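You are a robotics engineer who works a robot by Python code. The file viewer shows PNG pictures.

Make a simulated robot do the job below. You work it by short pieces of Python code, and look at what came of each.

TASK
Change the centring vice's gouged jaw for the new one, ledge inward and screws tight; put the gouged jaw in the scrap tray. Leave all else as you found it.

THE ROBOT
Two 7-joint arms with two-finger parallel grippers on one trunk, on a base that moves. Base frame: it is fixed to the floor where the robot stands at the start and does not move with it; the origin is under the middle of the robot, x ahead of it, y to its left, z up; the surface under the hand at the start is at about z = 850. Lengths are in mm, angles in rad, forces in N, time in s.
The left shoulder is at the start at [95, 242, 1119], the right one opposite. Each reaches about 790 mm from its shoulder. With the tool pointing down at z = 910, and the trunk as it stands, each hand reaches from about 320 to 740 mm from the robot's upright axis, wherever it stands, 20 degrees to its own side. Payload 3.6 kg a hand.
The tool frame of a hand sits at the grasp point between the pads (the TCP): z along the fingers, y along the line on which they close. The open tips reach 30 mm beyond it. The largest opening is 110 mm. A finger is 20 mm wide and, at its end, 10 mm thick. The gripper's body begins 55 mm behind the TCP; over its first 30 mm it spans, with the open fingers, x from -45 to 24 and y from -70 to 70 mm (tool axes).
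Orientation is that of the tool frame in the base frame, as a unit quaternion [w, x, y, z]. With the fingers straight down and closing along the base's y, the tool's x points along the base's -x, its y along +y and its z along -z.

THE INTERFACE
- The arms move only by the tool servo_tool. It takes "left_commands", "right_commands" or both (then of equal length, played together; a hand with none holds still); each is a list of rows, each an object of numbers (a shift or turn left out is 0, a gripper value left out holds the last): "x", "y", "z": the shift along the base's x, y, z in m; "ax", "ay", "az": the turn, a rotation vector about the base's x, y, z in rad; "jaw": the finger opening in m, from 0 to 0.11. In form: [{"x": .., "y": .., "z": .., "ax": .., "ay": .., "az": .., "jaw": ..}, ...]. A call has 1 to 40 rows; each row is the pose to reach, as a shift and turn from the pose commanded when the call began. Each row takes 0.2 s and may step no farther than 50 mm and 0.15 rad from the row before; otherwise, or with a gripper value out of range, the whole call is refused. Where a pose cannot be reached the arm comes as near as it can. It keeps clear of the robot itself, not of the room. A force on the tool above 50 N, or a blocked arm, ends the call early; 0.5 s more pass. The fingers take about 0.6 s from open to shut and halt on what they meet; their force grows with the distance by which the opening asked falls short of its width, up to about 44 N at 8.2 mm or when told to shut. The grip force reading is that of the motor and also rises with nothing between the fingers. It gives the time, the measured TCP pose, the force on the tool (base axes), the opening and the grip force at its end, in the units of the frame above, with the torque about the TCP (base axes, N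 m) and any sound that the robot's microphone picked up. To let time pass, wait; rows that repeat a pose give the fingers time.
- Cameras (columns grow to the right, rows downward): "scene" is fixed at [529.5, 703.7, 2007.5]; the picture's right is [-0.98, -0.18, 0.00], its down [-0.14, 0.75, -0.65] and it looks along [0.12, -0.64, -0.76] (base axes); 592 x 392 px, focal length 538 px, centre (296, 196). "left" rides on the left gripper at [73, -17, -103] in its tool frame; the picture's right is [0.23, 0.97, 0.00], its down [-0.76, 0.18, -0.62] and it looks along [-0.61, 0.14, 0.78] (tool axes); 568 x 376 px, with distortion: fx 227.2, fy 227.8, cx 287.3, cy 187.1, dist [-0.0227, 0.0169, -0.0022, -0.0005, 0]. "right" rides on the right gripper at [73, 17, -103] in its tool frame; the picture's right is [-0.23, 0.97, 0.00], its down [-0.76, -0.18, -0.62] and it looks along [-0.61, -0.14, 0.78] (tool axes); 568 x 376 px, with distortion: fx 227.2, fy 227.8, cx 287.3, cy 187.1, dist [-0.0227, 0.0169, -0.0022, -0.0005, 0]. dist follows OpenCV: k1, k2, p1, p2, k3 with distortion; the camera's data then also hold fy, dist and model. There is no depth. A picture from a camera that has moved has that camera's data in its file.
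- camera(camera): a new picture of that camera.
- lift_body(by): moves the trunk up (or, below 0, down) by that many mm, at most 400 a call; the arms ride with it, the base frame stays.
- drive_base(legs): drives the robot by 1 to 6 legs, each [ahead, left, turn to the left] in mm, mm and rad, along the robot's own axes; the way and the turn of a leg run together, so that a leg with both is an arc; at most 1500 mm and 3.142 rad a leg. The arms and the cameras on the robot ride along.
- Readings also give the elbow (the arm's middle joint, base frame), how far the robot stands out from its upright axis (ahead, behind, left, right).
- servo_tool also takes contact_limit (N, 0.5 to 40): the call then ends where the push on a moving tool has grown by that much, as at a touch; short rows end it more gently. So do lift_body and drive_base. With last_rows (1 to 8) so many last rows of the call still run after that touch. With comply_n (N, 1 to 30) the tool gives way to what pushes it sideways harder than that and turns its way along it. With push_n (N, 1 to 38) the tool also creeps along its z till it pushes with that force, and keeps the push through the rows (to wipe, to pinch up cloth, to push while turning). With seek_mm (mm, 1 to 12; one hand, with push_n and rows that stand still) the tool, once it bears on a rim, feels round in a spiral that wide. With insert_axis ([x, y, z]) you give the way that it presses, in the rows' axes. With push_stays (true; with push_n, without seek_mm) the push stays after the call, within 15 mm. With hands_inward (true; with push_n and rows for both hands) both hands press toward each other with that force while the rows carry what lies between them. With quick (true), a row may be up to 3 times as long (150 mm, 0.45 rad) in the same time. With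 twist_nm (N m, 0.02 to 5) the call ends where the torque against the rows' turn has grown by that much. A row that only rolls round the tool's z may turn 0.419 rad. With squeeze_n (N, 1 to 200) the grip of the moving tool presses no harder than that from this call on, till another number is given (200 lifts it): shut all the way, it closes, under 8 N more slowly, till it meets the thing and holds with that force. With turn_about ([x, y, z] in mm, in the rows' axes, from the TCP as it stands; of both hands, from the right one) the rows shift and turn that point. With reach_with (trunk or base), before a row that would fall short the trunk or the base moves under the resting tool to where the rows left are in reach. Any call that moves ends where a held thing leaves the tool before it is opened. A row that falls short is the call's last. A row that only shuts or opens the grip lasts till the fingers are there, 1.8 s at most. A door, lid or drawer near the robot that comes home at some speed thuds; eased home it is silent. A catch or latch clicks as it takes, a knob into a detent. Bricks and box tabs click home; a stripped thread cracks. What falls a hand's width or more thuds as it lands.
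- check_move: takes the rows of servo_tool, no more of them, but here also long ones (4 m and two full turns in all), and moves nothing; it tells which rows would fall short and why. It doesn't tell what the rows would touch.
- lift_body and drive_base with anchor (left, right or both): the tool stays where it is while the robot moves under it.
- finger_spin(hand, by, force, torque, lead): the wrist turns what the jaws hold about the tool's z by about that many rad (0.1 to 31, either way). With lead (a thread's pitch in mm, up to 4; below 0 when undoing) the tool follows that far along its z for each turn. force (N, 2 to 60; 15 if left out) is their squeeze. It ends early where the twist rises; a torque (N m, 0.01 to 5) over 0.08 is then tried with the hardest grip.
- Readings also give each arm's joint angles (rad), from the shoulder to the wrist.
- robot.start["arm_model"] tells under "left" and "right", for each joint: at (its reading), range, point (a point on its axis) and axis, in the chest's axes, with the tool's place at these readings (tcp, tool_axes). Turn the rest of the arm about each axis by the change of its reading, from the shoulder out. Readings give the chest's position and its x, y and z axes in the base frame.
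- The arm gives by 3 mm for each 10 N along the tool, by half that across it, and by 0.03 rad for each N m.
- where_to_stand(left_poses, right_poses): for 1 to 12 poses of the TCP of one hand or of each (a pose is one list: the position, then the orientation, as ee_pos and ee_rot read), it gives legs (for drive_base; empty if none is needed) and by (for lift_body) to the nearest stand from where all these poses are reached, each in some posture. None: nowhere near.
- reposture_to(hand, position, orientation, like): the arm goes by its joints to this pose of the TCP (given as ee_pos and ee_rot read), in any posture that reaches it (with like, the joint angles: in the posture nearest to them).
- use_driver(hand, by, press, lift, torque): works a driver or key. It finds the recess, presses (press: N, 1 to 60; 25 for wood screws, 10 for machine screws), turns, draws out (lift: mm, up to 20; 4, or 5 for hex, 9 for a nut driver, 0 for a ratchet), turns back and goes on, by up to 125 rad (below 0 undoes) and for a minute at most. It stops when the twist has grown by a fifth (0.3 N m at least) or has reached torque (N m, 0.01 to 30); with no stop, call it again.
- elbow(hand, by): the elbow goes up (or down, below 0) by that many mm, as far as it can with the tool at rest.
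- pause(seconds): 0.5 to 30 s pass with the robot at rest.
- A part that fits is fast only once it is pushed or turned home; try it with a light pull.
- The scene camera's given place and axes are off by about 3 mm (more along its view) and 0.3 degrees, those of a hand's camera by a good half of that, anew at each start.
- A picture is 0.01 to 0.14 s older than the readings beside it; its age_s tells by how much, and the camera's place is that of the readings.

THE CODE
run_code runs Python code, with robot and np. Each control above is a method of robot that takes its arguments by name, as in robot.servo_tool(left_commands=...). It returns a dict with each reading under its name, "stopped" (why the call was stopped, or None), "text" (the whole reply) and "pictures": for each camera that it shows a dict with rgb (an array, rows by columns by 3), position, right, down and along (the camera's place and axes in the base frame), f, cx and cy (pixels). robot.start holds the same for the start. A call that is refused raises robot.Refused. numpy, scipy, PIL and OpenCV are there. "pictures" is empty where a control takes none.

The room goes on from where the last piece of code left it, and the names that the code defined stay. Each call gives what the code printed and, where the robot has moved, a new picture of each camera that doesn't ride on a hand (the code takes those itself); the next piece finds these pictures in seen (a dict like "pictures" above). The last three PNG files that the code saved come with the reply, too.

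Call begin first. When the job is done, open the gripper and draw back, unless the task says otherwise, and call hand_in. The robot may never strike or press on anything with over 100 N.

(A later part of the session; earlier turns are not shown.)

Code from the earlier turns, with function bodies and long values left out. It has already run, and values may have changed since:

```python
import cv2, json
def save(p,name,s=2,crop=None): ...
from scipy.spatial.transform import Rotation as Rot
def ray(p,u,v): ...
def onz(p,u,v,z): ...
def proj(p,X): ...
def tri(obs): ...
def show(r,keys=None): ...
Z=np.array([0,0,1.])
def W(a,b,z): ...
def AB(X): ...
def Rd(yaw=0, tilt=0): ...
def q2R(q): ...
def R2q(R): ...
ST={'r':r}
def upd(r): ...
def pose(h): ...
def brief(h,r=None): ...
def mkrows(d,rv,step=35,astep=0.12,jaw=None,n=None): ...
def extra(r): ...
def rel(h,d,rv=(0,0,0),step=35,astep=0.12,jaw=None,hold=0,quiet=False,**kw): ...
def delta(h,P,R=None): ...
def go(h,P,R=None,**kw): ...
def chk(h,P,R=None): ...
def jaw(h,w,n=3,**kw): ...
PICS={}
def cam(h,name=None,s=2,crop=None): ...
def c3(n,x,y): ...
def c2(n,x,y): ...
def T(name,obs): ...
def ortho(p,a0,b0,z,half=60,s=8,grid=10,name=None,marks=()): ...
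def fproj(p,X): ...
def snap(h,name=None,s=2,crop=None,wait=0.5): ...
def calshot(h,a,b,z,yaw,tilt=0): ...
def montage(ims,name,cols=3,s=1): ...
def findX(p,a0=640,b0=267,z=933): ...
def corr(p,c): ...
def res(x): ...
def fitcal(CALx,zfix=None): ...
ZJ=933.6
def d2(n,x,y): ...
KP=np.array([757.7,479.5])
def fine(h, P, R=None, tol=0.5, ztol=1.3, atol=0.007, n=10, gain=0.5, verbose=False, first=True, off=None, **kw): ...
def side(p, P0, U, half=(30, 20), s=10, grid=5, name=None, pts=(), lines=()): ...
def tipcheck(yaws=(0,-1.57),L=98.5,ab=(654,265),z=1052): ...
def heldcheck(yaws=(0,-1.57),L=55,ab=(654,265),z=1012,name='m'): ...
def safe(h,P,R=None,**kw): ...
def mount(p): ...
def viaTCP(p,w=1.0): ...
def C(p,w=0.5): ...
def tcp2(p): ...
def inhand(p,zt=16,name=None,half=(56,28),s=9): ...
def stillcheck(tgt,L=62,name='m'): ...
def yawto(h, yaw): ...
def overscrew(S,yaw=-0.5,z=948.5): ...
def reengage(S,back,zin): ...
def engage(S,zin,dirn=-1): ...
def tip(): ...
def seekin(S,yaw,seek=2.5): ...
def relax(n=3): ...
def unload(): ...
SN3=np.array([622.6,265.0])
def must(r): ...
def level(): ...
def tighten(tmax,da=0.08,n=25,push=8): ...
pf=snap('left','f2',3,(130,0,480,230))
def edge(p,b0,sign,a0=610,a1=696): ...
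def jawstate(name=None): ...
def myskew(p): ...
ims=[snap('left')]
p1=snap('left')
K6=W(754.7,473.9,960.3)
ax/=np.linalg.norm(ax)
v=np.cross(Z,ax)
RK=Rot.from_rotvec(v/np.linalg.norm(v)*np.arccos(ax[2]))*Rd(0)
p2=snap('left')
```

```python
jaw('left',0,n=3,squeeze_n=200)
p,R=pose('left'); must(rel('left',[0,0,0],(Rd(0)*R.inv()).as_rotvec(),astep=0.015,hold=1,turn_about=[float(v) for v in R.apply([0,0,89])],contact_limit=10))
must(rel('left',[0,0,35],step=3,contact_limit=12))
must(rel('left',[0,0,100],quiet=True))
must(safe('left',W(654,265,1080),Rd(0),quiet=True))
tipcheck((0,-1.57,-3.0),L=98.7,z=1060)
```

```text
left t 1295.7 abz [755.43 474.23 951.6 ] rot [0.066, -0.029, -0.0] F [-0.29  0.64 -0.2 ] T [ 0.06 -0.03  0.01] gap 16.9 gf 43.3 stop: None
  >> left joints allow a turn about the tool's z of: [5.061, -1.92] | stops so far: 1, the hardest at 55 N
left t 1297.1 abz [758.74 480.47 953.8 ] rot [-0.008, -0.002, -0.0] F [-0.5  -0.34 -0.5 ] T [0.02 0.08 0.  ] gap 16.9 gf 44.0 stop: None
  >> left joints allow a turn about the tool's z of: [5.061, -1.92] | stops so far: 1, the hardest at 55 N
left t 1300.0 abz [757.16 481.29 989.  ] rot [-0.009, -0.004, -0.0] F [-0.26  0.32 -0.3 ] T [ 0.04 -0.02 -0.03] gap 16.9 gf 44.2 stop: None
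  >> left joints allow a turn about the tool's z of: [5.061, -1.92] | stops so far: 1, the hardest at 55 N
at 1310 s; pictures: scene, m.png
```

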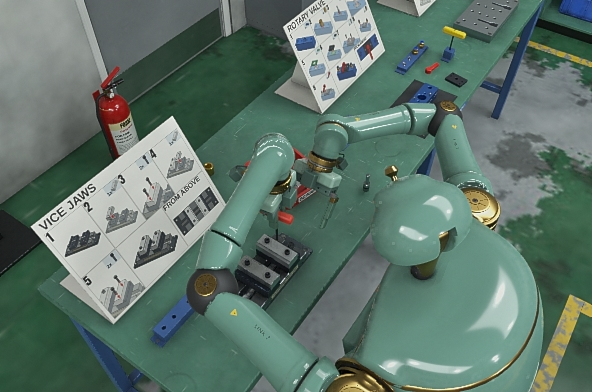

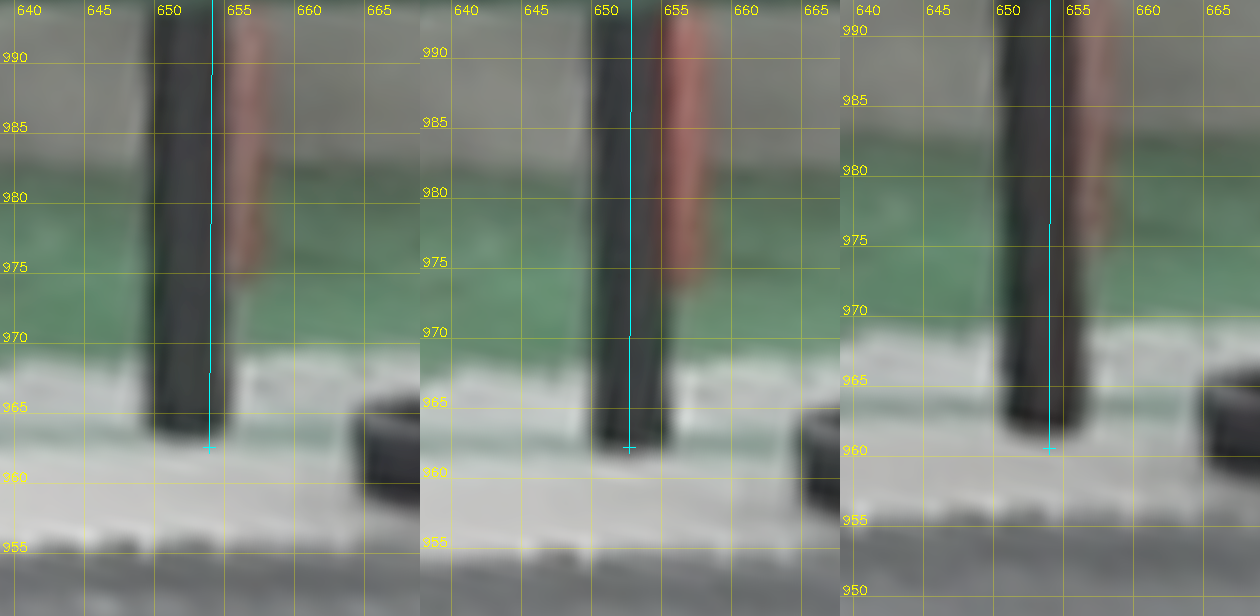

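```python
KT=np.array([0.6,0,98.0]); SF3=np.array([682.6,265.6])
def enter(S,yaw):
    assert tip()[2]>946, 'tip not clear'
    yawto('left',yaw)
    must(safe('left',W(*S,947.5)-Rd(yaw).apply(KT),Rd(yaw),quiet=True))
    seekin(S,yaw)
    if tip()[2]>939: raise RuntimeError('not in')
    relax(); level(); relax()
def turn(da,push=7,tw=1.3):
    R=pose('left')[1]
    r=rel('left',[0,0,0],[0,0,da],astep=0.05,hold=2,quiet=True,push_n=push,twist_nm=tw,turn_about=[float(v) for v in R.apply([KT[0],KT[1],0])]); brief('left'); return r
def leave():
    for i in range(10):
        tz=ST['r']['left_torque'][2]
        if abs(tz)<0.1: break
        rel('left',[0,0,0],[0,0,0.04*np.sign(tz)],hold=2,quiet=True)
    rel('left',[0,0,2],step=1,hold=1,quiet=True)
    relax(); level(); relax()
    must(rel('left',[0,0,16],step=1,contact_limit=12))
    assert tip()[2]>947
    p,R=pose('left'); return (R*Rd().inv()).as_rotvec()[2]
enter(SN3,-2.56)
for i in range(9):
    r=must(turn(0.4))
    if abs(r['left_torque'][2])<0.06 and i>5: break
```

```text
tip err [-0.48 -0.51 -0.72]
left t 1333.1 abz [ 620.52  263.66 1033.8 ] rot [0.028, 0.011, -2.572] F [3.95 2.67 6.6 ] T [ 0.25 -0.38  0.08] gap 16.9 gf 43.5 stop: None
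  >> left joints allow a turn about the tool's z of: [3.316, -4.014] | the left tool went since the first touch: [-0.9, -1.2, -0.6] | stops so far: 1, the hardest at 55 N
tip [622.74 265.36 935.84]
left t 1335.9 abz [ 621.84  265.36 1034.  ] rot [0.009, -0.004, -2.556] F [1.04 0.36 7.8 ] T [-0.01 -0.04 -0.05] gap 16.9 gf 44.1 stop: None
left t 1337.0 abz [ 623.65  265.96 1033.9 ] rot [-0.004, 0.005, -2.56] F [-0.74 -0.78  8.6 ] T [ 0.02 -0.01 -0.05] gap 16.9 gf 43.7 stop: None
left t 1339.6 abz [ 623.3   266.02 1033.8 ] rot [0.001, -0.002, -2.182] F [-1.42  0.23  6.2 ] T [ 0.09 -0.03 -0.67] gap 17.0 gf 44.2 stop: None
left t 1341.8 abz [ 623.3   266.02 1033.8 ] rot [0.003, -0.004, -1.778] F [-1.1   0.49  6.2 ] T [-0.05 -0.08 -0.57] gap 17.0 gf 43.9 stop: None
left t 1344.1 abz [ 623.39  266.06 1033.8 ] rot [0.0, -0.002, -1.372] F [-1.12  0.04  9.7 ] T [ 0.15  0.06 -0.42] gap 17.0 gf 43.8 stop: None
left t 1346.4 abz [ 623.43  265.97 1033.8 ] rot [0.002, 0.0, -0.967] F [-1.22  2.19  5.4 ] T [ 0.02  0.04 -0.28] gap 17.0 gf 43.7 stop: None
left t 1348.6 abz [ 623.48  266.1  1033.8 ] rot [0.002, -0.002, -0.57] F [-2.31  0.49  5.5 ] T [ 0.06  0.07 -0.22] gap 17.0 gf 44.4 stop: None
left t 1350.8 abz [ 623.7   266.09 1033.8 ] rot [0.0, 0.0, -0.163] F [-0.08  0.18  5.8 ] T [ 0.02  0.06 -0.11] gap 17.0 gf 44.0 stop: None
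left t 1353.0 abz [ 623.84  266.27 1033.8 ] rot [-0.002, 0.002, 0.237] F [-2.31 -0.72  6.1 ] T [-0.    0.17  0.  ] gap 17.0 gf 44.9 stop: None
at 1353 s; pictures: scene
```

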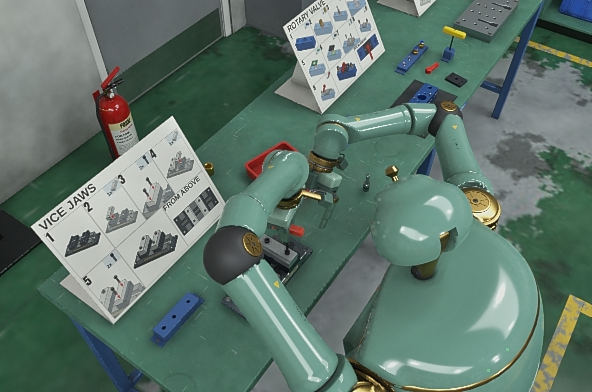

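```python
must(turn(0.35)); must(turn(-0.05))
YN=leave(); print('YN',YN)
enter(SF3,-2.57)
for i in range(9):
    r=must(turn(0.4))
    if abs(r['left_torque'][2])<0.06 and i>5: break
must(turn(0.3)); must(turn(-0.05))
YF=leave(); print('YF',YF)
```

```text
left t 1355.1 abz [ 623.76  266.45 1033.9 ] rot [-0.002, 0.002, 0.589] F [-1.77 -0.7   6.4 ] T [-0.05  0.19  0.  ] gap 16.9 gf 44.3 stop: None
left t 1355.8 abz [ 623.93  266.31 1033.8 ] rot [-0.0, 0.002, 0.545] F [-1.1   0.49  5.8 ] T [0.05 0.07 0.01] gap 16.9 gf 43.9 stop: None
left t 1357.1 abz [ 623.87  265.95 1034.9 ] rot [-0.004, 0.001, 0.545] F [-0.27 -1.33  3.5 ] T [-0.07  0.07 -0.01] gap 16.9 gf 43.9 stop: None
left t 1359.9 abz [ 622.65  265.5  1034.1 ] rot [0.004, -0.007, 0.545] F [ 1.2  -0.22  4.1 ] T [-0.03 -0.05 -0.01] gap 16.9 gf 43.4 stop: None
left t 1363.3 abz [ 622.87  265.27 1048.8 ] rot [0.006, -0.001, 0.547] F [ 0.13 -0.05  0.1 ] T [ 0.01  0.   -0.03] gap 16.9 gf 44.0 stop: None
  >> left joints allow a turn about the tool's z of: [6.283, -0.873] | stops so far: 1, the hardest at 55 N
YN 0.5470940840916837
tip err [-1.38 -0.54 -1.53]
left t 1388.8 abz [ 684.81  266.76 1032.4 ] rot [0.005, 0.015, -2.59] F [-1.14  3.    6.8 ] T [0.23 0.12 0.05] gap 16.9 gf 44.3 stop: None
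  >> left joints allow a turn about the tool's z of: [2.967, -4.014] | the left tool went since the first touch: [1.2, -0.9, -0.7] | stops so far: 1, the hardest at 55 N
tip [685.38 268.22 934.41]
left t 1390.5 abz [ 684.23  266.83 1032.4 ] rot [0.009, 0.01, -2.575] F [0.44 0.97 6.1 ] T [ 0.06 -0.03 -0.02] gap 16.9 gf 43.9 stop: None
left t 1391.6 abz [ 684.55  267.08 1032.9 ] rot [-0.007, -0.004, -2.572] F [-0.65  0.69  6.8 ] T [ 0.1   0.01 -0.01] gap 16.9 gf 43.5 stop: None
left t 1394.2 abz [ 682.38  265.1  1033.  ] rot [0.0, 0.0, -2.203] F [-4.52  4.86  7.4 ] T [ 0.24 -0.04 -0.65] gap 17.0 gf 43.9 stop: None
left t 1396.4 abz [ 682.29  265.06 1033.  ] rot [0.0, 0.0, -1.794] F [-3.78  3.23  6.5 ] T [ 0.21 -0.05 -0.5 ] gap 17.0 gf 44.1 stop: None
left t 1398.6 abz [ 682.21  265.47 1032.9 ] rot [-0.002, -0.0, -1.392] F [-2.96  0.96  5.8 ] T [ 0.25  0.05 -0.42] gap 17.4 gf 44.0 stop: None
left t 1400.8 abz [ 682.39  265.33 1032.9 ] rot [0.0, 0.0, -0.985] F [-3.66  0.31  7.3 ] T [ 0.23  0.25 -0.34] gap 17.4 gf 44.0 stop: None
left t 1403.0 abz [ 682.15  265.11 1032.9 ] rot [0.0, -0.002, -0.586] F [-3.06  1.9   5.7 ] T [ 0.18  0.24 -0.25] gap 17.4 gf 43.7 stop: None
left t 1405.2 abz [ 682.38  265.1  1032.9 ] rot [0.004, -0.001, -0.18] F [-3.05  0.92  5.  ] T [ 0.1   0.26 -0.15] gap 17.4 gf 43.9 stop: None
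left t 1407.4 abz [ 682.83  265.09 1032.9 ] rot [0.003, 0.003, 0.225] F [-2.18 -0.99  5.7 ] T [-0.04  0.09 -0.04] gap 17.3 gf 44.0 stop: None
left t 1409.2 abz [ 682.59  264.87 1032.9 ] rot [0.006, -0.001, 0.523] F [-2.96 -0.25  5.8 ] T [-0.04  0.21  0.02] gap 17.3 gf 44.1 stop: None
left t 1410.0 abz [ 682.7   265.36 1032.9 ] rot [0.004, 0.001, 0.477] F [-2.64 -1.2   5.7 ] T [-0.07  0.25 -0.04] gap 17.3 gf 44.2 stop: None
left t 1414.1 abz [ 681.88  264.99 1032.9 ] rot [0.004, -0.009, 0.475] F [ 0.94 -0.12  4.3 ] T [-0.03 -0.05 -0.01] gap 17.3 gf 43.8 stop: None
left t 1416.9 abz [ 683.8   266.08 1033.6 ] rot [0.001, 0.006, 0.475] F [0.19 0.31 5.3 ] T [ 0.05  0.04 -0.02] gap 17.3 gf 44.0 stop: None
left t 1420.8 abz [ 682.66  266.66 1047.9 ] rot [-0.002, 0.008, 0.475] F [0.36 0.17 0.  ] T [-0.01 -0.03  0.04] gap 17.3 gf 43.5 stop: None
  >> left joints allow a turn about the tool's z of: [5.934, -0.873] | stops so far: 1, the hardest at 55 N
YF 0.4749882361871398
at 1421 s; pictures: scene
```

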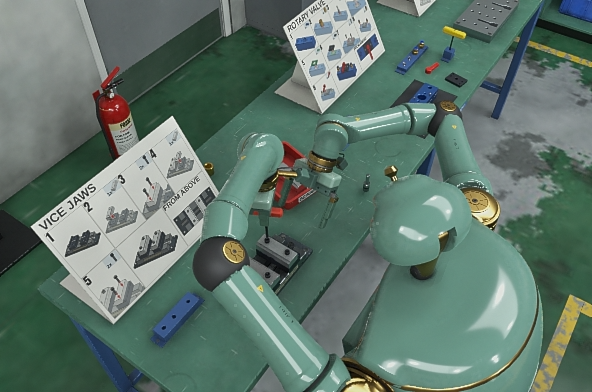

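```python
must(rel('left',[0,0,40],quiet=True)); yawto('left',0)
must(safe('left',W(630,480,1090),Rd(0),quiet=True))
must(safe('right',W(640,120,1040),Rd(1.57,0),quiet=True))
must(rel('right',[0,0,0],[0,0,4.5],astep=0.3,quiet=True))
must(safe('right',W(653,268.5,1020),Rd(0.006),quiet=True,jaw=54))
must(safe('right',W(653,268.5,980),Rd(0.006),quiet=True,hold=1))
def sk(p):
    e1,e2=edge(p,250.8,-1),edge(p,357.5,1); e3=edge(p,329,-1)
    print('skew %.1f spacing %.2f'%(e1[0]-e2[0],e2[1]-e1[1]),[tuple(map(float,e)) for e in(e1,e2)],'tcp',AB(tcp2(p)[0]))
p=snap('right','sq0',0); sk(PICS['o1']); sk(p)
must(safe('right',W(653,268.5,951),Rd(0.006),step=3,contact_limit=4))
p=snap('right','sq1',0); sk(PICS['o2']); sk(p)
montage([ortho(C(PICS[n]),653,300,ZJ,half=(55,65),s=7,grid=5) for n in('o2','sq1')],'a',2)
```

```text
skew -3.5 spacing 106.95 [(3.4, 251.33, 1.0), (6.9, 358.28, 1.0)] tcp [654.07 269.02 979.85]
skew -16.0 spacing 106.93 [(-7.1, 250.88, 1.0), (8.9, 357.81, 1.0)] tcp [655.2  267.84 982.52]
right t 1435.0 abz [651.7  266.86 949.5 ] rot [-0.003, -0.003, 0.004] F [-0.41 -0.3  -0.8 ] T [-0.03 -0.03  0.01] gap 53.9 gf 0.1 stop: None
  >> right joints allow a turn about the tool's z of: [5.76, -0.698] | stops so far: 1, the hardest at 55 N
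skew -0.9 spacing 106.62 [(5.3, 251.4, 1.0), (6.2, 358.02, 0.99)] tcp [653.59 269.   949.9 ]
skew -11.6 spacing 106.90 [(-4.4, 251.58, 1.0), (7.2, 358.48, 0.98)] tcp [651.92 266.87 949.82]
at 1436 s; pictures: scene, a.png
```

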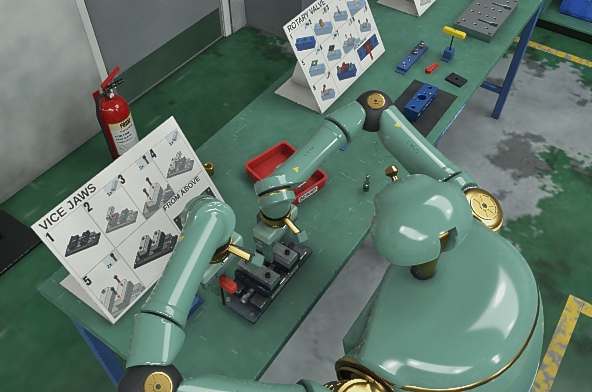

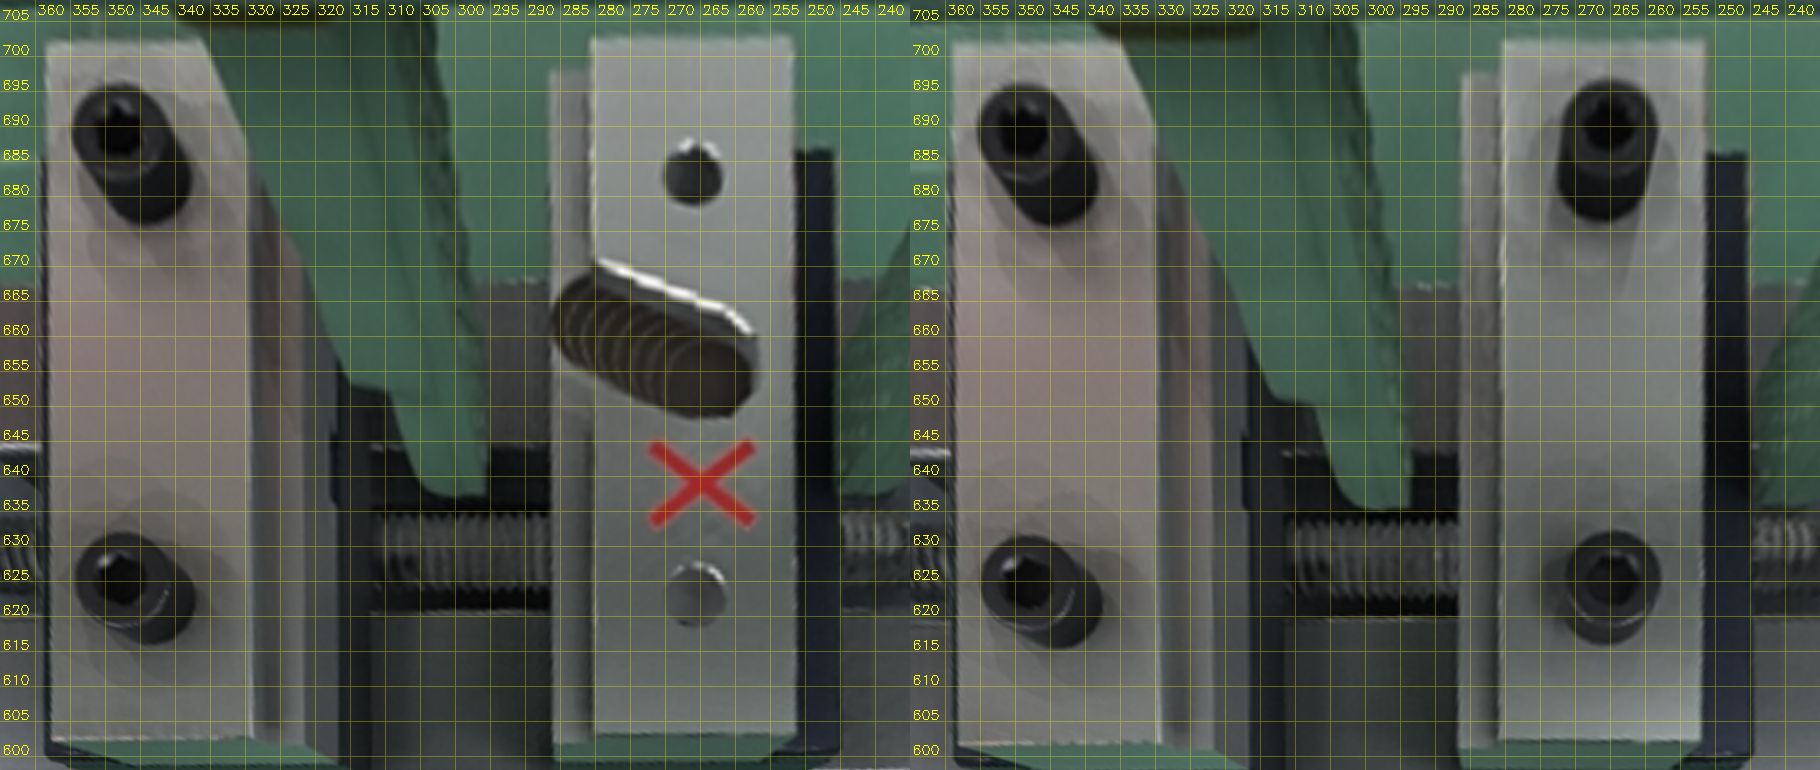

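```python
must(rel('right',W(1.2,1.9,0.5),[0,0,0.004],hold=1))
p=snap('right'); sk(p)
jaw('right',0,n=3,squeeze_n=25)
p=snap('right','sq2',0); brief('right'); sk(p); sk(PICS['o3'])
```

```text
right t 1436.1 abz [654.17 268.42 950.3 ] rot [-0.003, -0.003, 0.014] F [ 0.18  0.08 -0.3 ] T [ 0.03 -0.01 -0.01] gap 53.9 gf 0.0 stop: None
  >> right joints allow a turn about the tool's z of: [5.76, -0.698] | stops so far: 1, the hardest at 55 N
skew -14.3 spacing 106.36 [(-7.5, 251.31, 1.0), (6.8, 357.67, 0.98)] tcp [653.76 268.45 949.8 ]
right t 1438.4 abz [653.69 268.75 950.7 ] rot [-0.002, -0.002, 0.004] F [-3.14 -0.33 -0.3 ] T [ 0.01 -0.03 -0.32] gap 34.6 gf 25.4 stop: None
  >> right joints allow a turn about the tool's z of: [5.76, -0.698] | stops so far: 1, the hardest at 55 N
right t 1438.9 abz [653.69 268.75 950.7 ] rot [-0.002, -0.002, 0.004] F [-2.39 -0.54  0.3 ] T [-0.03 -0.07 -0.31] gap 34.6 gf 25.9 stop: None
skew -13.4 spacing 106.91 [(-5.4, 251.15, 0.89), (8.0, 358.06, 1.0)] tcp [653.93 268.14 950.8 ]
skew -2.8 spacing 105.92 [(4.1, 252.13, 0.92), (6.9, 358.05, 0.99)] tcp [653.25 269.28 949.6 ]
at 1439 s; pictures: scene
```

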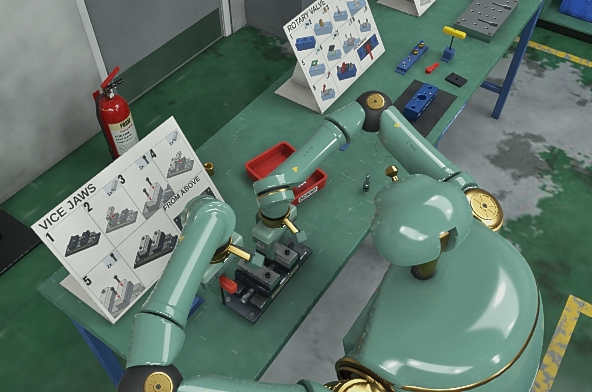

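```python
jaw('right',0,n=2,squeeze_n=200)
for d,az in[((-0.6,0,0),0),((0,0,0),0.008),((0,0.8,0),0),((0,-1.6,0),0),((0,0.8,0),0)]:
    must(rel('right',W(*d),[0,0,az],hold=2,quiet=True)); p=snap('right'); brief('right'); sk(p)
```

```text
right t 1439.3 abz [653.69 268.75 950.7 ] rot [-0.002, -0.002, 0.004] F [-3.47 -0.59 -0.6 ] T [-0.04 -0.02 -0.26] gap 34.5 gf 42.8 stop: None
  >> right joints allow a turn about the tool's z of: [5.76, -0.698] | stops so far: 1, the hardest at 55 N
right t 1440.5 abz [653.69 268.75 950.7 ] rot [-0.002, -0.002, 0.004] F [-1.88 -2.39  0.2 ] T [-0.01  0.   -0.26] gap 34.5 gf 42.9 stop: None
skew -12.8 spacing 106.91 [(-5.0, 251.16, 0.89), (7.8, 358.07, 1.0)] tcp [653.93 268.14 950.8 ]
right t 1441.7 abz [653.69 268.75 950.7 ] rot [-0.002, -0.002, 0.006] F [ 0.86 -0.93  0.2 ] T [ 0.01 -0.   -0.58] gap 34.5 gf 43.1 stop: None
skew -13.0 spacing 106.92 [(-4.2, 251.17, 0.9), (8.8, 358.09, 1.0)] tcp [653.95 268.21 950.8 ]
right t 1442.9 abz [653.69 268.75 950.7 ] rot [-0.002, -0.002, 0.006] F [ 2.9  -0.11  0.2 ] T [-0.05 -0.01 -0.52] gap 34.5 gf 43.5 stop: None
skew -13.2 spacing 106.91 [(-4.5, 251.14, 0.88), (8.7, 358.05, 1.0)] tcp [653.97 268.17 950.8 ]
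right t 1444.1 abz [653.6  268.71 950.7 ] rot [-0.002, -0.002, 0.006] F [2.99 3.34 0.6 ] T [-0.05 -0.06 -0.63] gap 34.5 gf 42.9 stop: None
skew -12.3 spacing 106.92 [(-3.9, 251.13, 0.88), (8.4, 358.05, 1.0)] tcp [653.87 268.12 950.8 ]
right t 1445.3 abz [653.6  268.71 950.7 ] rot [-0.002, -0.002, 0.006] F [-0.49  1.32  0.6 ] T [ 0.02  0.01 -0.58] gap 34.5 gf 43.6 stop: None
skew -11.8 spacing 106.92 [(-4.0, 251.13, 0.88), (7.8, 358.05, 1.0)] tcp [653.87 268.12 950.8 ]
at 1445 s; pictures: scene
```

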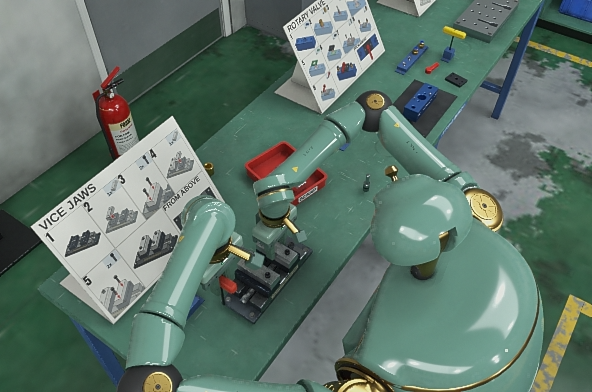

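```python
must(rel('right',[0,0,0],[0,0,-0.015],hold=1,quiet=True))
jaw('right',50,n=3)
must(rel('right',[0,0,32],step=4,contact_limit=5,quiet=True))
def fingerpos(h,S,z=966.5,yaw=-2.0):
    must(safe(h,W(*S,984),None,quiet=True,jaw=26)); yawto(h,yaw)
    must(safe(h,W(*S,979),Rd(yaw),quiet=True,hold=1))
    p=snap(h); e=W(*S,z)-tcp2(p)[0]; print('err',AB(e))
    e[:2]*=0.7
    must(rel(h,e,step=2,contact_limit=4,hold=1))
    p=snap(h); e=W(*S,z)-tcp2(p)[0]; print('err',AB(e))
    if np.linalg.norm(e)>0.9: must(rel(h,e*0.6,hold=1))
SNR=np.array([623.3,265.3]);SFR=np.array([683.0,265.7])
for S in(SNR,SFR):
    fingerpos('right',S)
    r=upd(robot.finger_spin(hand='right',by=-6,force=15,lead=-1.25)); brief('right'); extra(r)
    must(rel('right',[0,0,18],step=4,contact_limit=5,quiet=True))
yawto('right',0.006)
must(safe('right',W(653.5,268.7,985),Rd(0.006),quiet=True,jaw=54))
p=snap('right','a',3,(130,0,480,230)); sk(p)
```

```text
right t 1446.8 abz [653.36 268.27 951.1 ] rot [-0.002, -0.002, 0.006] F [0.29 0.57 0.3 ] T [-0.01 -0.    0.02] gap 50.6 gf 0.0 stop: None
  >> right joints allow a turn about the tool's z of: [5.76, -0.698] | stops so far: 1, the hardest at 55 N
err [  0.33  -0.22 -12.12]
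right t 1454.6 abz [624.98 265.69 965.7 ] rot [0.002, 0.003, -1.995] F [ 0.67 -0.02  0.6 ] T [-0.   -0.01  0.01] gap 25.4 gf 0.0 stop: None
  >> right joints allow a turn about the tool's z of: [3.665, -2.793] | stops so far: 1, the hardest at 55 N
err [-1.49 -0.33  0.18]
right t 1455.8 abz [624.12 263.97 967.3 ] rot [0.002, 0.003, -1.995] F [-0.05 -0.13 -0.9 ] T [0.02 0.01 0.  ] gap 25.4 gf 0.0 stop: None
  >> right joints allow a turn about the tool's z of: [3.665, -2.793] | stops so far: 1, the hardest at 55 N
right t 1487.5 abz [622.97 264.55 968.6 ] rot [0.012, 0.003, -2.273] F [ 0.01  0.22 -0.5 ] T [-0.04  0.   -0.03] gap 21.0 gf 0.1 stop: None
  >> stops so far: 1, the hardest at 55 N | fingers rolled: -6.004 | strokes: 4
err [  0.6    0.02 -10.84]
right t 1493.5 abz [682.76 264.51 966.5 ] rot [-0.005, 0.001, -2.004] F [ 0.21 -0.46 -0.3 ] T [-0.02 -0.01  0.02] gap 25.8 gf 0.1 stop: None
  >> right joints allow a turn about the tool's z of: [3.84, -2.618] | stops so far: 1, the hardest at 55 N
err [ 0.83  1.44 -0.54]
right t 1494.5 abz [683.3  264.53 966.  ] rot [-0.005, 0.001, -2.004] F [ 0.17 -0.14  0.5 ] T [-0.02  0.    0.01] gap 25.8 gf 0.1 stop: None
  >> right joints allow a turn about the tool's z of: [3.84, -2.618] | stops so far: 1, the hardest at 55 N
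right t 1525.7 abz [682.56 265.19 967.5 ] rot [-0.002, -0.016, -2.273] F [-0.16  0.59  0.1 ] T [-0.04 -0.03  0.01] gap 21.0 gf 0.0 stop: None
  >> stops so far: 1, the hardest at 55 N | fingers rolled: -6.004 | strokes: 4
skew -14.5 spacing 106.86 [(-5.1, 252.34, 1.0), (9.4, 359.2, 1.0)] tcp [654.11 269.05 985.32]
at 1531 s; pictures: scene, a.png
```

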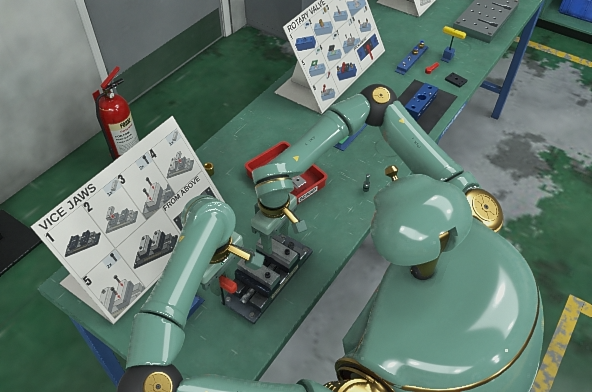

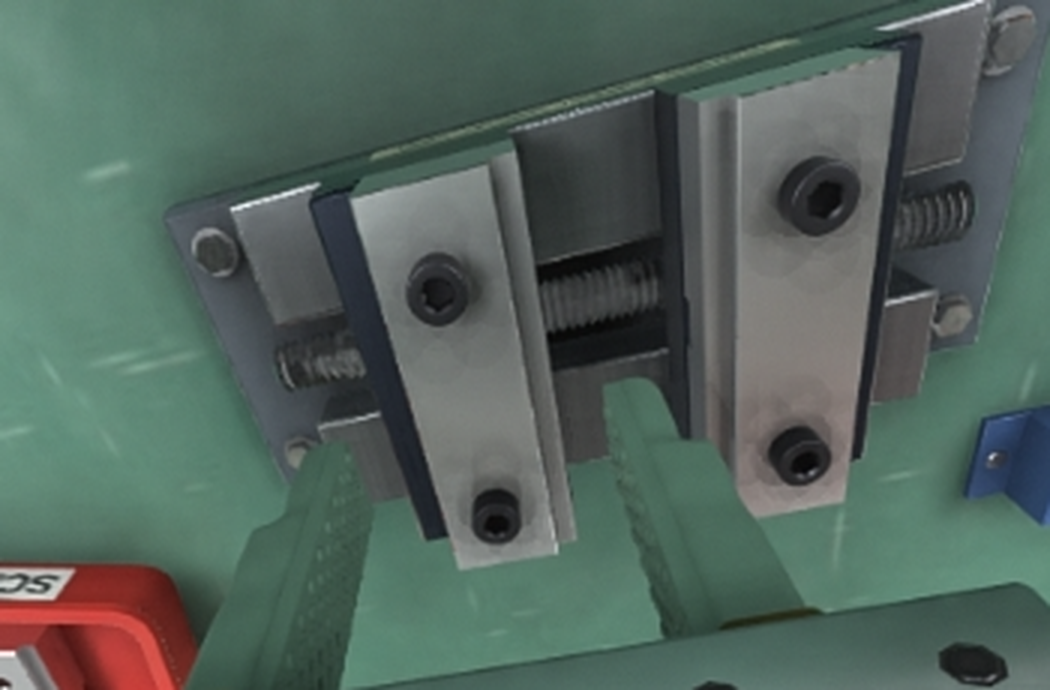

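```python
must(safe('right',W(653.3,268.6,951),Rd(0.006),step=3,contact_limit=4,hold=1))
p=snap('right'); sk(p); e=W(653.3,268.4,951)-tcp2(p)[0]
must(rel('right',e*0.7,hold=1,quiet=True))
jaw('right',0,n=3,squeeze_n=200)
p=snap('right','sq3',0); brief('right'); sk(p)
```

```text
right t 1533.6 abz [652.58 269.02 950.9 ] rot [-0.002, 0.002, 0.006] F [-0.61 -0.83 -0.5 ] T [-0.01 -0.   -0.02] gap 54.2 gf 0.0 stop: None
  >> right joints allow a turn about the tool's z of: [5.76, -0.698] | stops so far: 1, the hardest at 55 N
skew -10.8 spacing 106.81 [(-2.8, 250.97, 1.0), (8.0, 357.78, 1.0)] tcp [652.45 267.63 950.92]
right t 1535.6 abz [654.   268.56 951.9 ] rot [-0.005, 0.003, 0.004] F [ 0.07 -0.41  0.6 ] T [-0.04  0.1   0.02] gap 34.4 gf 44.4 stop: None
  >> right joints allow a turn about the tool's z of: [5.76, -0.698] | stops so far: 1, the hardest at 55 N
right t 1536.1 abz [653.91 268.52 951.9 ] rot [-0.005, 0.003, 0.004] F [ 0.7  -0.56  1.  ] T [-0.05  0.08  0.05] gap 34.4 gf 44.6 stop: None
skew -9.0 spacing 106.24 [(-2.3, 251.23, 0.89), (6.7, 357.47, 1.0)] tcp [654.26 268.31 952.08]
at 1536 s; pictures: scene
```

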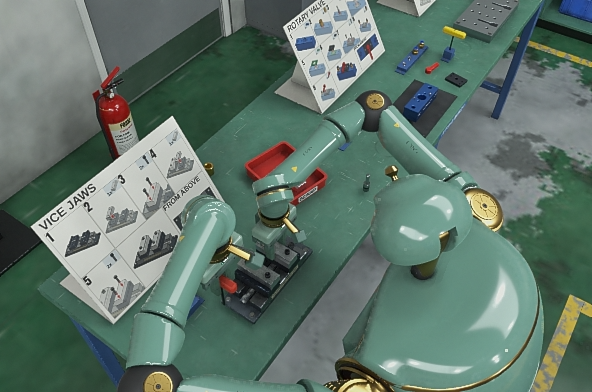

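```python
for i in range(4):
    e1,e2=edge(p,250.8,-1),edge(p,357.5,1); s_=e1[0]-e2[0]
    if abs(s_+1.5)<1.5: break
    must(rel('right',[0,0,0],[0,0,np.clip((-1.5-s_)/1000,-0.008,0.008)],hold=2,quiet=True)); p=snap('right'); brief('right'); sk(p)
```

```text
right t 1537.3 abz [654.4  268.64 951.9 ] rot [-0.002, 0.002, 0.012] F [-1.17 -0.09 -0.7 ] T [-0.01 -0.02  0.  ] gap 34.4 gf 44.4 stop: None
skew -1.2 spacing 105.37 [(5.6, 251.81, 0.91), (6.8, 357.18, 1.0)] tcp [655.15 268.68 951.11]
at 1537 s; pictures: scene
```

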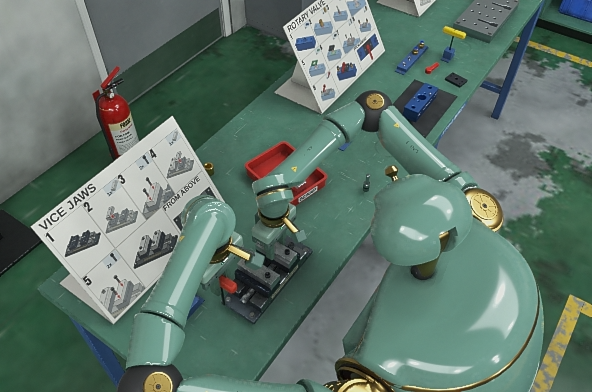

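```python
def edgeA(p,a0,sign,b0=255,b1=276):
    s=10; im=ortho(C(p),a0,(b0+b1)/2,ZJ,half=(2.8,(b1-b0)/2),s=s,grid=0).astype(float)
    im=(im[...,0]+im[...,2]-1.3*im[...,1]).mean(1)
    g=sign*np.gradient(cv2.GaussianBlur(im[:,None],(0,0),2)[:,0]); w=np.clip(g-0.5*g.max(),0,None)
    return a0+2.8-(w*(np.arange(len(w))+.5)).sum()/w.sum()/s
def sk2(p,n=''):
    e1,e2=edge(p,250.8,-1),edge(p,357.5,1); L=edgeA(p,702.3,1)-edgeA(p,603.3,-1)
    print(n,'skew %.1f spacing %.2f L %.2f norm %.2f'%(e1[0]-e2[0],e2[1]-e1[1],L,(e2[1]-e1[1])*99/L))
for n in('o1','o2','o3','pl5','js0','js1','sq0','sq1','sq2','sq3'): sk2(PICS[n],n)
sk2(pf,'pf'); sk2(p,'now held')
jaw('right',52,n=3)
p=snap('right'); sk2(p,'released')
```

```text
o1 skew -3.5 spacing 106.95 L 99.58 norm 106.32
o2 skew -0.9 spacing 106.62 L 99.45 norm 106.14
o3 skew -2.8 spacing 105.92 L 99.53 norm 105.35
pl5 skew -3.3 spacing 107.69 L 99.84 norm 106.78
js0 skew -13.6 spacing 107.39 L 99.89 norm 106.43
js1 skew -15.3 spacing 106.21 L 98.75 norm 106.48
sq0 skew -16.0 spacing 106.93 L 99.69 norm 106.19
sq1 skew -11.6 spacing 106.90 L 99.87 norm 105.96
sq2 skew -13.4 spacing 106.91 L 99.97 norm 105.88
sq3 skew -9.0 spacing 106.24 L 100.05 norm 105.13
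pf skew -16.6 spacing 106.29 L 98.79 norm 106.51
now held skew -1.2 spacing 105.37 L 99.20 norm 105.16
right t 1538.3 abz [653.57 270.23 951.1 ] rot [-0.003, 0.003, 0.012] F [-0.7   0.56  0.1 ] T [-0.02  0.   -0.01] gap 52.6 gf 0.1 stop: None
  >> right joints allow a turn about the tool's z of: [5.76, -0.698] | stops so far: 1, the hardest at 55 N
released skew -2.0 spacing 105.75 L 99.56 norm 105.16
at 1539 s; pictures: scene
```

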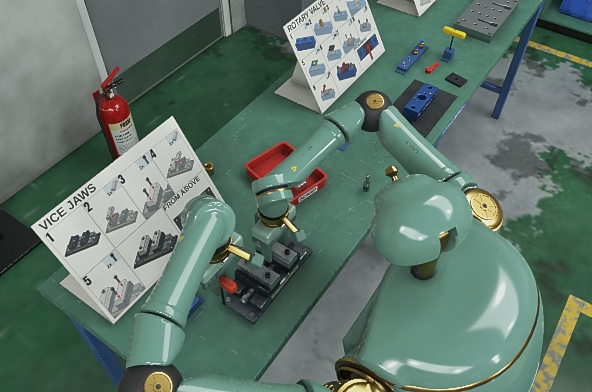

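```python
def nsp(p):
    e1,e2=edge(p,250.8,-1),edge(p,357.5,1); L=edgeA(p,702.3,1)-edgeA(p,603.3,-1); return e1[0]-e2[0],(e2[1]-e1[1])*99/L
jaw('right',0,n=3)
p=snap('right'); sk2(p)
for i in range(6):
    s_,n_=nsp(p)
    if 106.05<n_<106.7 and abs(s_+1.5)<2.2: break
    must(rel('right',W(0,np.clip((n_-106.35)*0.8,-0.7,0.7),0),[0,0,np.clip((-1.5-s_)/1000*0.6,-0.004,0.004)],hold=2,quiet=True)); p=snap('right'); brief('right'); sk2(p)
jaw('right',52,n=3)
p=snap('right'); sk2(p,'released')
```

```text
right t 1539.8 abz [653.97 268.88 951.4 ] rot [-0.003, 0.003, 0.012] F [ 0.21 -0.46 -0.8 ] T [-0.04 -0.01 -0.01] gap 34.5 gf 43.5 stop: None
  >> right joints allow a turn about the tool's z of: [5.76, -0.698] | stops so far: 1, the hardest at 55 N
 skew -2.4 spacing 105.88 L 99.74 norm 105.09
right t 1541.5 abz [654.4  268.41 952.3 ] rot [-0.003, 0.003, 0.012] F [-0.43  0.46  0.8 ] T [-0.   -0.04  0.03] gap 34.5 gf 44.4 stop: None
 skew 0.1 spacing 106.60 L 99.22 norm 106.36
right t 1542.5 abz [654.32 268.82 952.2 ] rot [-0.003, 0.003, 0.012] F [ 0.23  0.22 -0.2 ] T [0.   0.   0.05] gap 52.5 gf 0.1 stop: None
  >> right joints allow a turn about the tool's z of: [5.76, -0.698] | stops so far: 1, the hardest at 55 N
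released skew -0.1 spacing 106.66 L 99.27 norm 106.37
at 1543 s; pictures: scene
```

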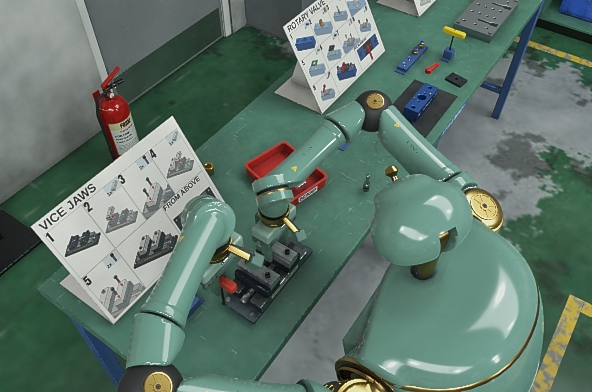

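```python
must(rel('right',[0,0,32],step=4,contact_limit=5,quiet=True))
for S in(SFR,SNR):
    fingerpos('right',S,z=967.8)
    r=upd(robot.finger_spin(hand='right',by=7.2,force=15,lead=1.25)); brief('right'); extra(r)
    must(rel('right',[0,0,18],step=4,contact_limit=5,quiet=True))
yawto('right',0.006)
must(safe('right',W(653.5,268.7,982),Rd(0.006),quiet=True,jaw=54))
p=snap('right','a',3,(130,0,480,230)); sk2(p)
```

```text
err [  0.39   1.03 -10.5 ]
right t 1550.9 abz [682.06 265.07 967.7 ] rot [0.0, 0.0, -2.001] F [1.35 0.17 0.6 ] T [ 0.04  0.01 -0.01] gap 25.3 gf 0.1 stop: None
  >> right joints allow a turn about the tool's z of: [3.84, -2.618] | stops so far: 1, the hardest at 55 N
err [1.37 0.44 0.05]
right t 1552.2 abz [682.24 266.14 967.5 ] rot [0.0, 0.0, -2.001] F [0.41 0.3  0.7 ] T [ 0.02 -0.01  0.04] gap 25.3 gf 0.1 stop: None
  >> right joints allow a turn about the tool's z of: [3.84, -2.618] | stops so far: 1, the hardest at 55 N
right t 1578.0 abz [683.03 265.84 966.8 ] rot [0.01, 0.008, -2.915] F [0.01 0.22 0.6 ] T [ 0.   -0.03  0.  ] gap 21.6 gf 0.0 stop: None
  >> stops so far: 1, the hardest at 55 N | fingers rolled: 7.191 | strokes: 4
err [ -0.3   -0.35 -11.33]
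right t 1584.0 abz [623.74 266.   968.6 ] rot [0.002, 0.001, -2.001] F [-0.38 -0.61  0.2 ] T [ 0.02  0.01 -0.02] gap 26.5 gf 0.0 stop: None
  >> right joints allow a turn about the tool's z of: [3.665, -2.793] | stops so far: 1, the hardest at 55 N
err [-0.54 -1.29 -0.48]
right t 1585.1 abz [623.08 265.04 968.4 ] rot [0.002, 0.001, -2.001] F [ 0.25 -0.55  0.5 ] T [ 0.02  0.03 -0.02] gap 26.5 gf 0.1 stop: None
  >> right joints allow a turn about the tool's z of: [3.665, -2.793] | stops so far: 1, the hardest at 55 N
right t 1610.8 abz [622.59 265.15 967.5 ] rot [-0.005, 0.008, -2.919] F [0.86 0.28 0.6 ] T [-0.03 -0.    0.  ] gap 19.2 gf 0.0 stop: None
  >> stops so far: 1, the hardest at 55 N | fingers rolled: 7.191 | strokes: 4
 skew -3.4 spacing 107.73 L 100.07 norm 106.58
at 1616 s; pictures: scene, a.png
```

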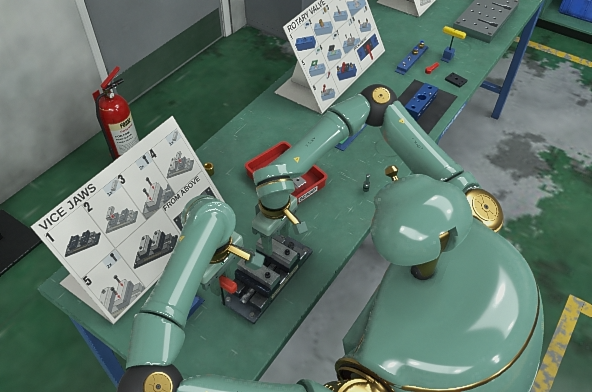

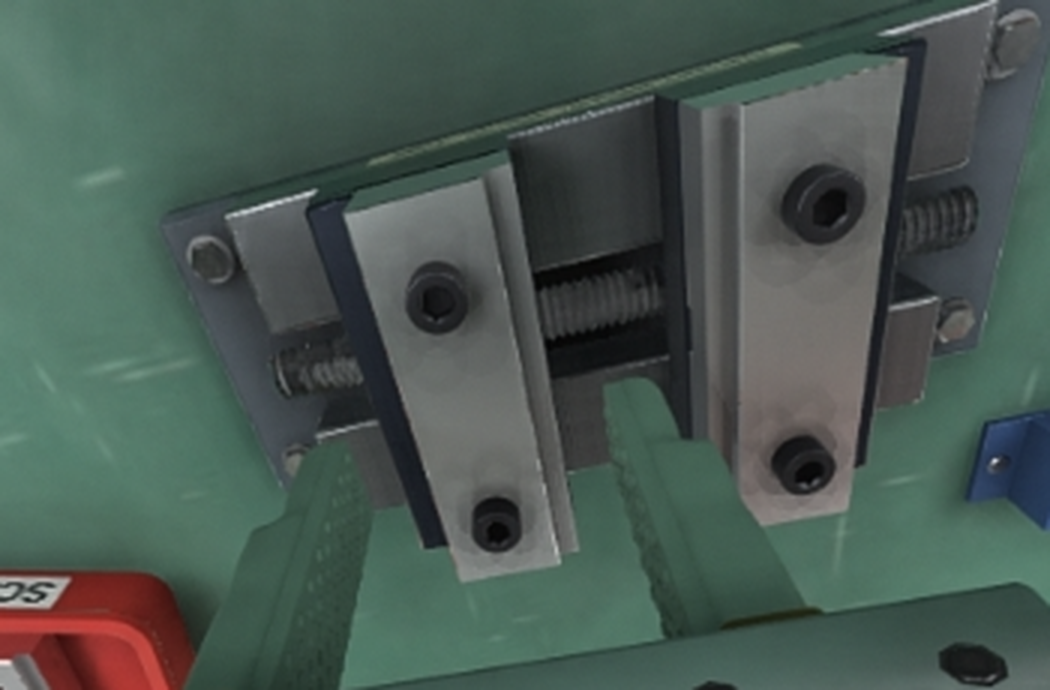

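```python
def hexang(p,S):
    s=20; im=ortho(C(p),*S,941.8,half=8,s=s,grid=0).astype(float).mean(2)
    best=None
    th=np.linspace(0,2*np.pi,180,endpoint=False)
    from scipy.ndimage import map_coordinates as mc
    def score(x):
        a,b,ph=x; t=(th-ph+np.pi/6)%(np.pi/3)-np.pi/6; r=3.1/np.cos(t)
        f=lambda r: mc(im,[(8-(a+r*np.cos(th)))*s,(8-(b+r*np.sin(th)))*s],order=1)
        return (f(r+0.45)-f(r-0.45)).mean()
    c=[(score((a,b,ph)),a,b,ph) for a in np.arange(-1.5,1.6,.25) for b in np.arange(-1.5,1.6,.25) for ph in np.arange(0,np.pi/3,0.05)]
    return np.round(max(c),2),(np.clip(im*2.5,0,255)).astype(np.uint8)
ims=[]
for q,n in((PICS['js0'],'before (near -0.47, far -1.52)'),(PICS['sq0'],'slack (0.547,0.475)'),(p,'now')):
    for S in(SNR,SFR):
        h_,im=hexang(q,S); print(n,h_); ims.append(np.dstack([im]*3))
montage(ims,'m',6,0.9)
must(safe('right',W(650,230,1040),Rd(0),quiet=True))
must(safe('right',W(640,100,1050),Rd(-0.3),quiet=True,jaw=110))
must(rel('right',[0,0,0],[0,0,-4.41],astep=0.3,quiet=True))
must(safe('right',W(645,100,1020),Rd(1.57,-0.6),quiet=True))
must(safe('right',W(650,155,985),Rd(1.57,-0.6),quiet=True,contact_limit=5))
must(safe('left',W(654,265,1085),Rd(0),quiet=True))
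tipcheck_m=None
```

```text
before (near -0.47, far -1.52) [20.72 -0.5   0.25  0.2 ]
before (near -0.47, far -1.52) [18.    0.    0.    0.15]
slack (0.547,0.475) [19.73 -0.75  0.    1.  ]
slack (0.547,0.475) [19.31 -0.5   0.    0.95]
now [19.04  0.    0.75  0.25]
now [20.28  0.5   0.75  0.5 ]
at 1628 s; pictures: scene, m.png
```

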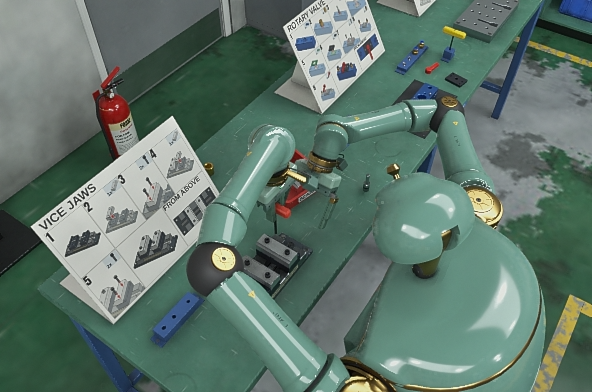

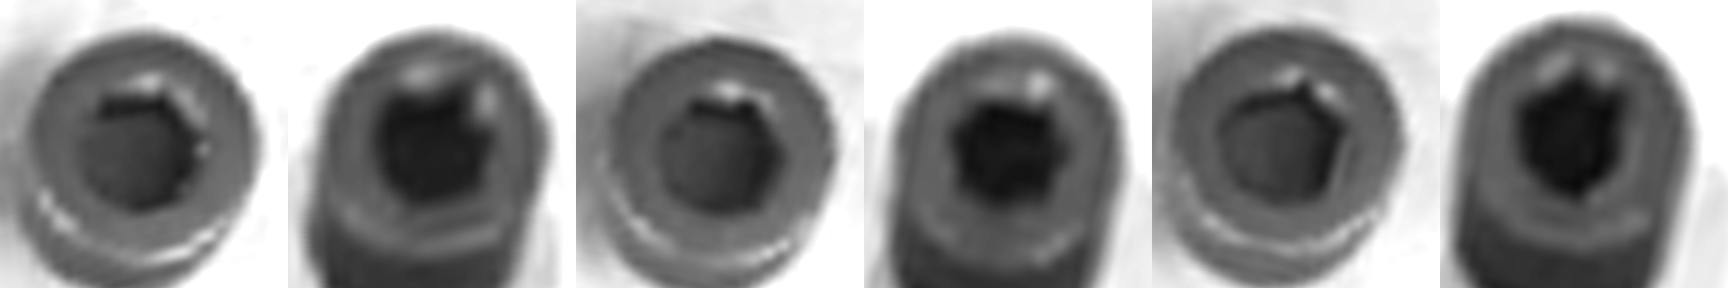

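```python
tipcheck((-1.57,0),L=97.5,z=1060)
KT=np.array([0.3,0,97.3])
enter(SN3,-0.27)
for i in range(12):
    r=turn(-0.3,push=8,tw=1.0)
    if r['left_torque'][2]>0.68 or r['stopped']: break
relax()
tighten(1.1,da=0.06,n=20)
```

```text
tip err [-0.7   0.5  -1.58]
left t 1657.6 abz [ 623.25  263.47 1031.8 ] rot [0.001, -0.022, -0.286] F [6.29 0.66 9.3 ] T [ 0.04 -0.53  0.01] gap 17.3 gf 43.8 stop: None
  >> left joints allow a turn about the tool's z of: [5.585, -1.745] | the left tool went since the first touch: [-0.6, -0.5, -0.7] | stops so far: 1, the hardest at 55 N
tip [625.12 263.32 934.52]
left t 1661.2 abz [ 624.09  264.51 1033.9 ] rot [-0.003, -0.007, -0.267] F [2.12 0.41 8.9 ] T [ 0.06 -0.07  0.  ] gap 17.3 gf 43.5 stop: None
left t 1663.4 abz [ 624.22  263.25 1032.8 ] rot [0.003, -0.003, -0.267] F [-0.05 -0.13  9.3 ] T [ 0.05 -0.03 -0.01] gap 17.3 gf 44.0 stop: None
left t 1665.2 abz [ 623.87  263.31 1032.8 ] rot [-0.002, -0.002, -0.563] F [-1.02  1.51  8.2 ] T [ 0.02 -0.    0.16] gap 17.3 gf 44.1 stop: None
left t 1667.2 abz [ 623.69  263.23 1032.7 ] rot [0.0, -0.002, -0.857] F [-1.54  0.73  8.  ] T [-0.11  0.02  0.3 ] gap 17.3 gf 44.0 stop: None
left t 1669.0 abz [ 622.94  263.66 1032.3 ] rot [-0.004, -0.003, -1.147] F [-2.93  0.64  5.4 ] T [-0.2   0.03  0.35] gap 17.3 gf 44.0 stop: None
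left t 1671.0 abz [ 622.63  263.85 1032.3 ] rot [-0.006, -0.004, -1.455] F [-2.84  0.69  5.6 ] T [-0.3   0.03  0.5 ] gap 17.3 gf 43.8 stop: None
left t 1672.8 abz [ 623.26  263.92 1033.3 ] rot [-0.004, -0.003, -1.75] F [-4.1   4.18  7.8 ] T [-0.06  0.2   0.6 ] gap 17.4 gf 44.3 stop: None
left t 1674.6 abz [ 623.14  264.19 1033.3 ] rot [-0.009, -0.004, -2.042] F [-4.37  4.05  6.  ] T [-0.14  0.13  0.66] gap 17.4 gf 44.2 stop: None
left t 1676.4 abz [ 623.06  264.37 1033.3 ] rot [-0.011, -0.008, -2.336] F [-4.45  4.24  8.2 ] T [-0.05  0.11  0.77] gap 17.4 gf 44.4 stop: None
left t 1678.1 abz [ 621.53  265.55 1031.3 ] rot [-0.008, -0.01, -2.346] F [-0.85 -0.06  7.7 ] T [0.03 0.22 0.59] gap 17.4 gf 43.4 stop: None
yaw -2.401 Tz 0.76 gap 17.2 gf 44.3 z 1031.2 F [ 2.04 -0.61  7.2 ]
yaw -2.456 Tz 0.82 gap 17.2 gf 44.2 z 1031.2 F [ 2.07 -0.93  5.7 ]
yaw -2.514 Tz 0.88 gap 17.2 gf 43.5 z 1031.2 F [ 1.62 -3.55  5.1 ]
yaw -2.575 Tz 0.93 gap 17.2 gf 43.7 z 1031.2 F [ 0.98 -0.21  5.3 ]
yaw -2.633 Tz 0.84 gap 17.3 gf 44.2 z 1031.2 F [ 1.41 -1.89  8.1 ]
yaw -2.691 Tz 1.02 gap 17.3 gf 44.4 z 1031.1 F [ 1.75 -2.39  9.5 ]
yaw -2.755 Tz 0.94 gap 18.6 gf 44.4 z 1030.9 F [ 0.49 -1.32 10.2 ]
yaw -2.807 Tz 1.12 gap 20.1 gf 44.1 z 1031.1 F [ 0.84 -1.37  7.1 ]
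at 1687 s; pictures: scene, m.png
```

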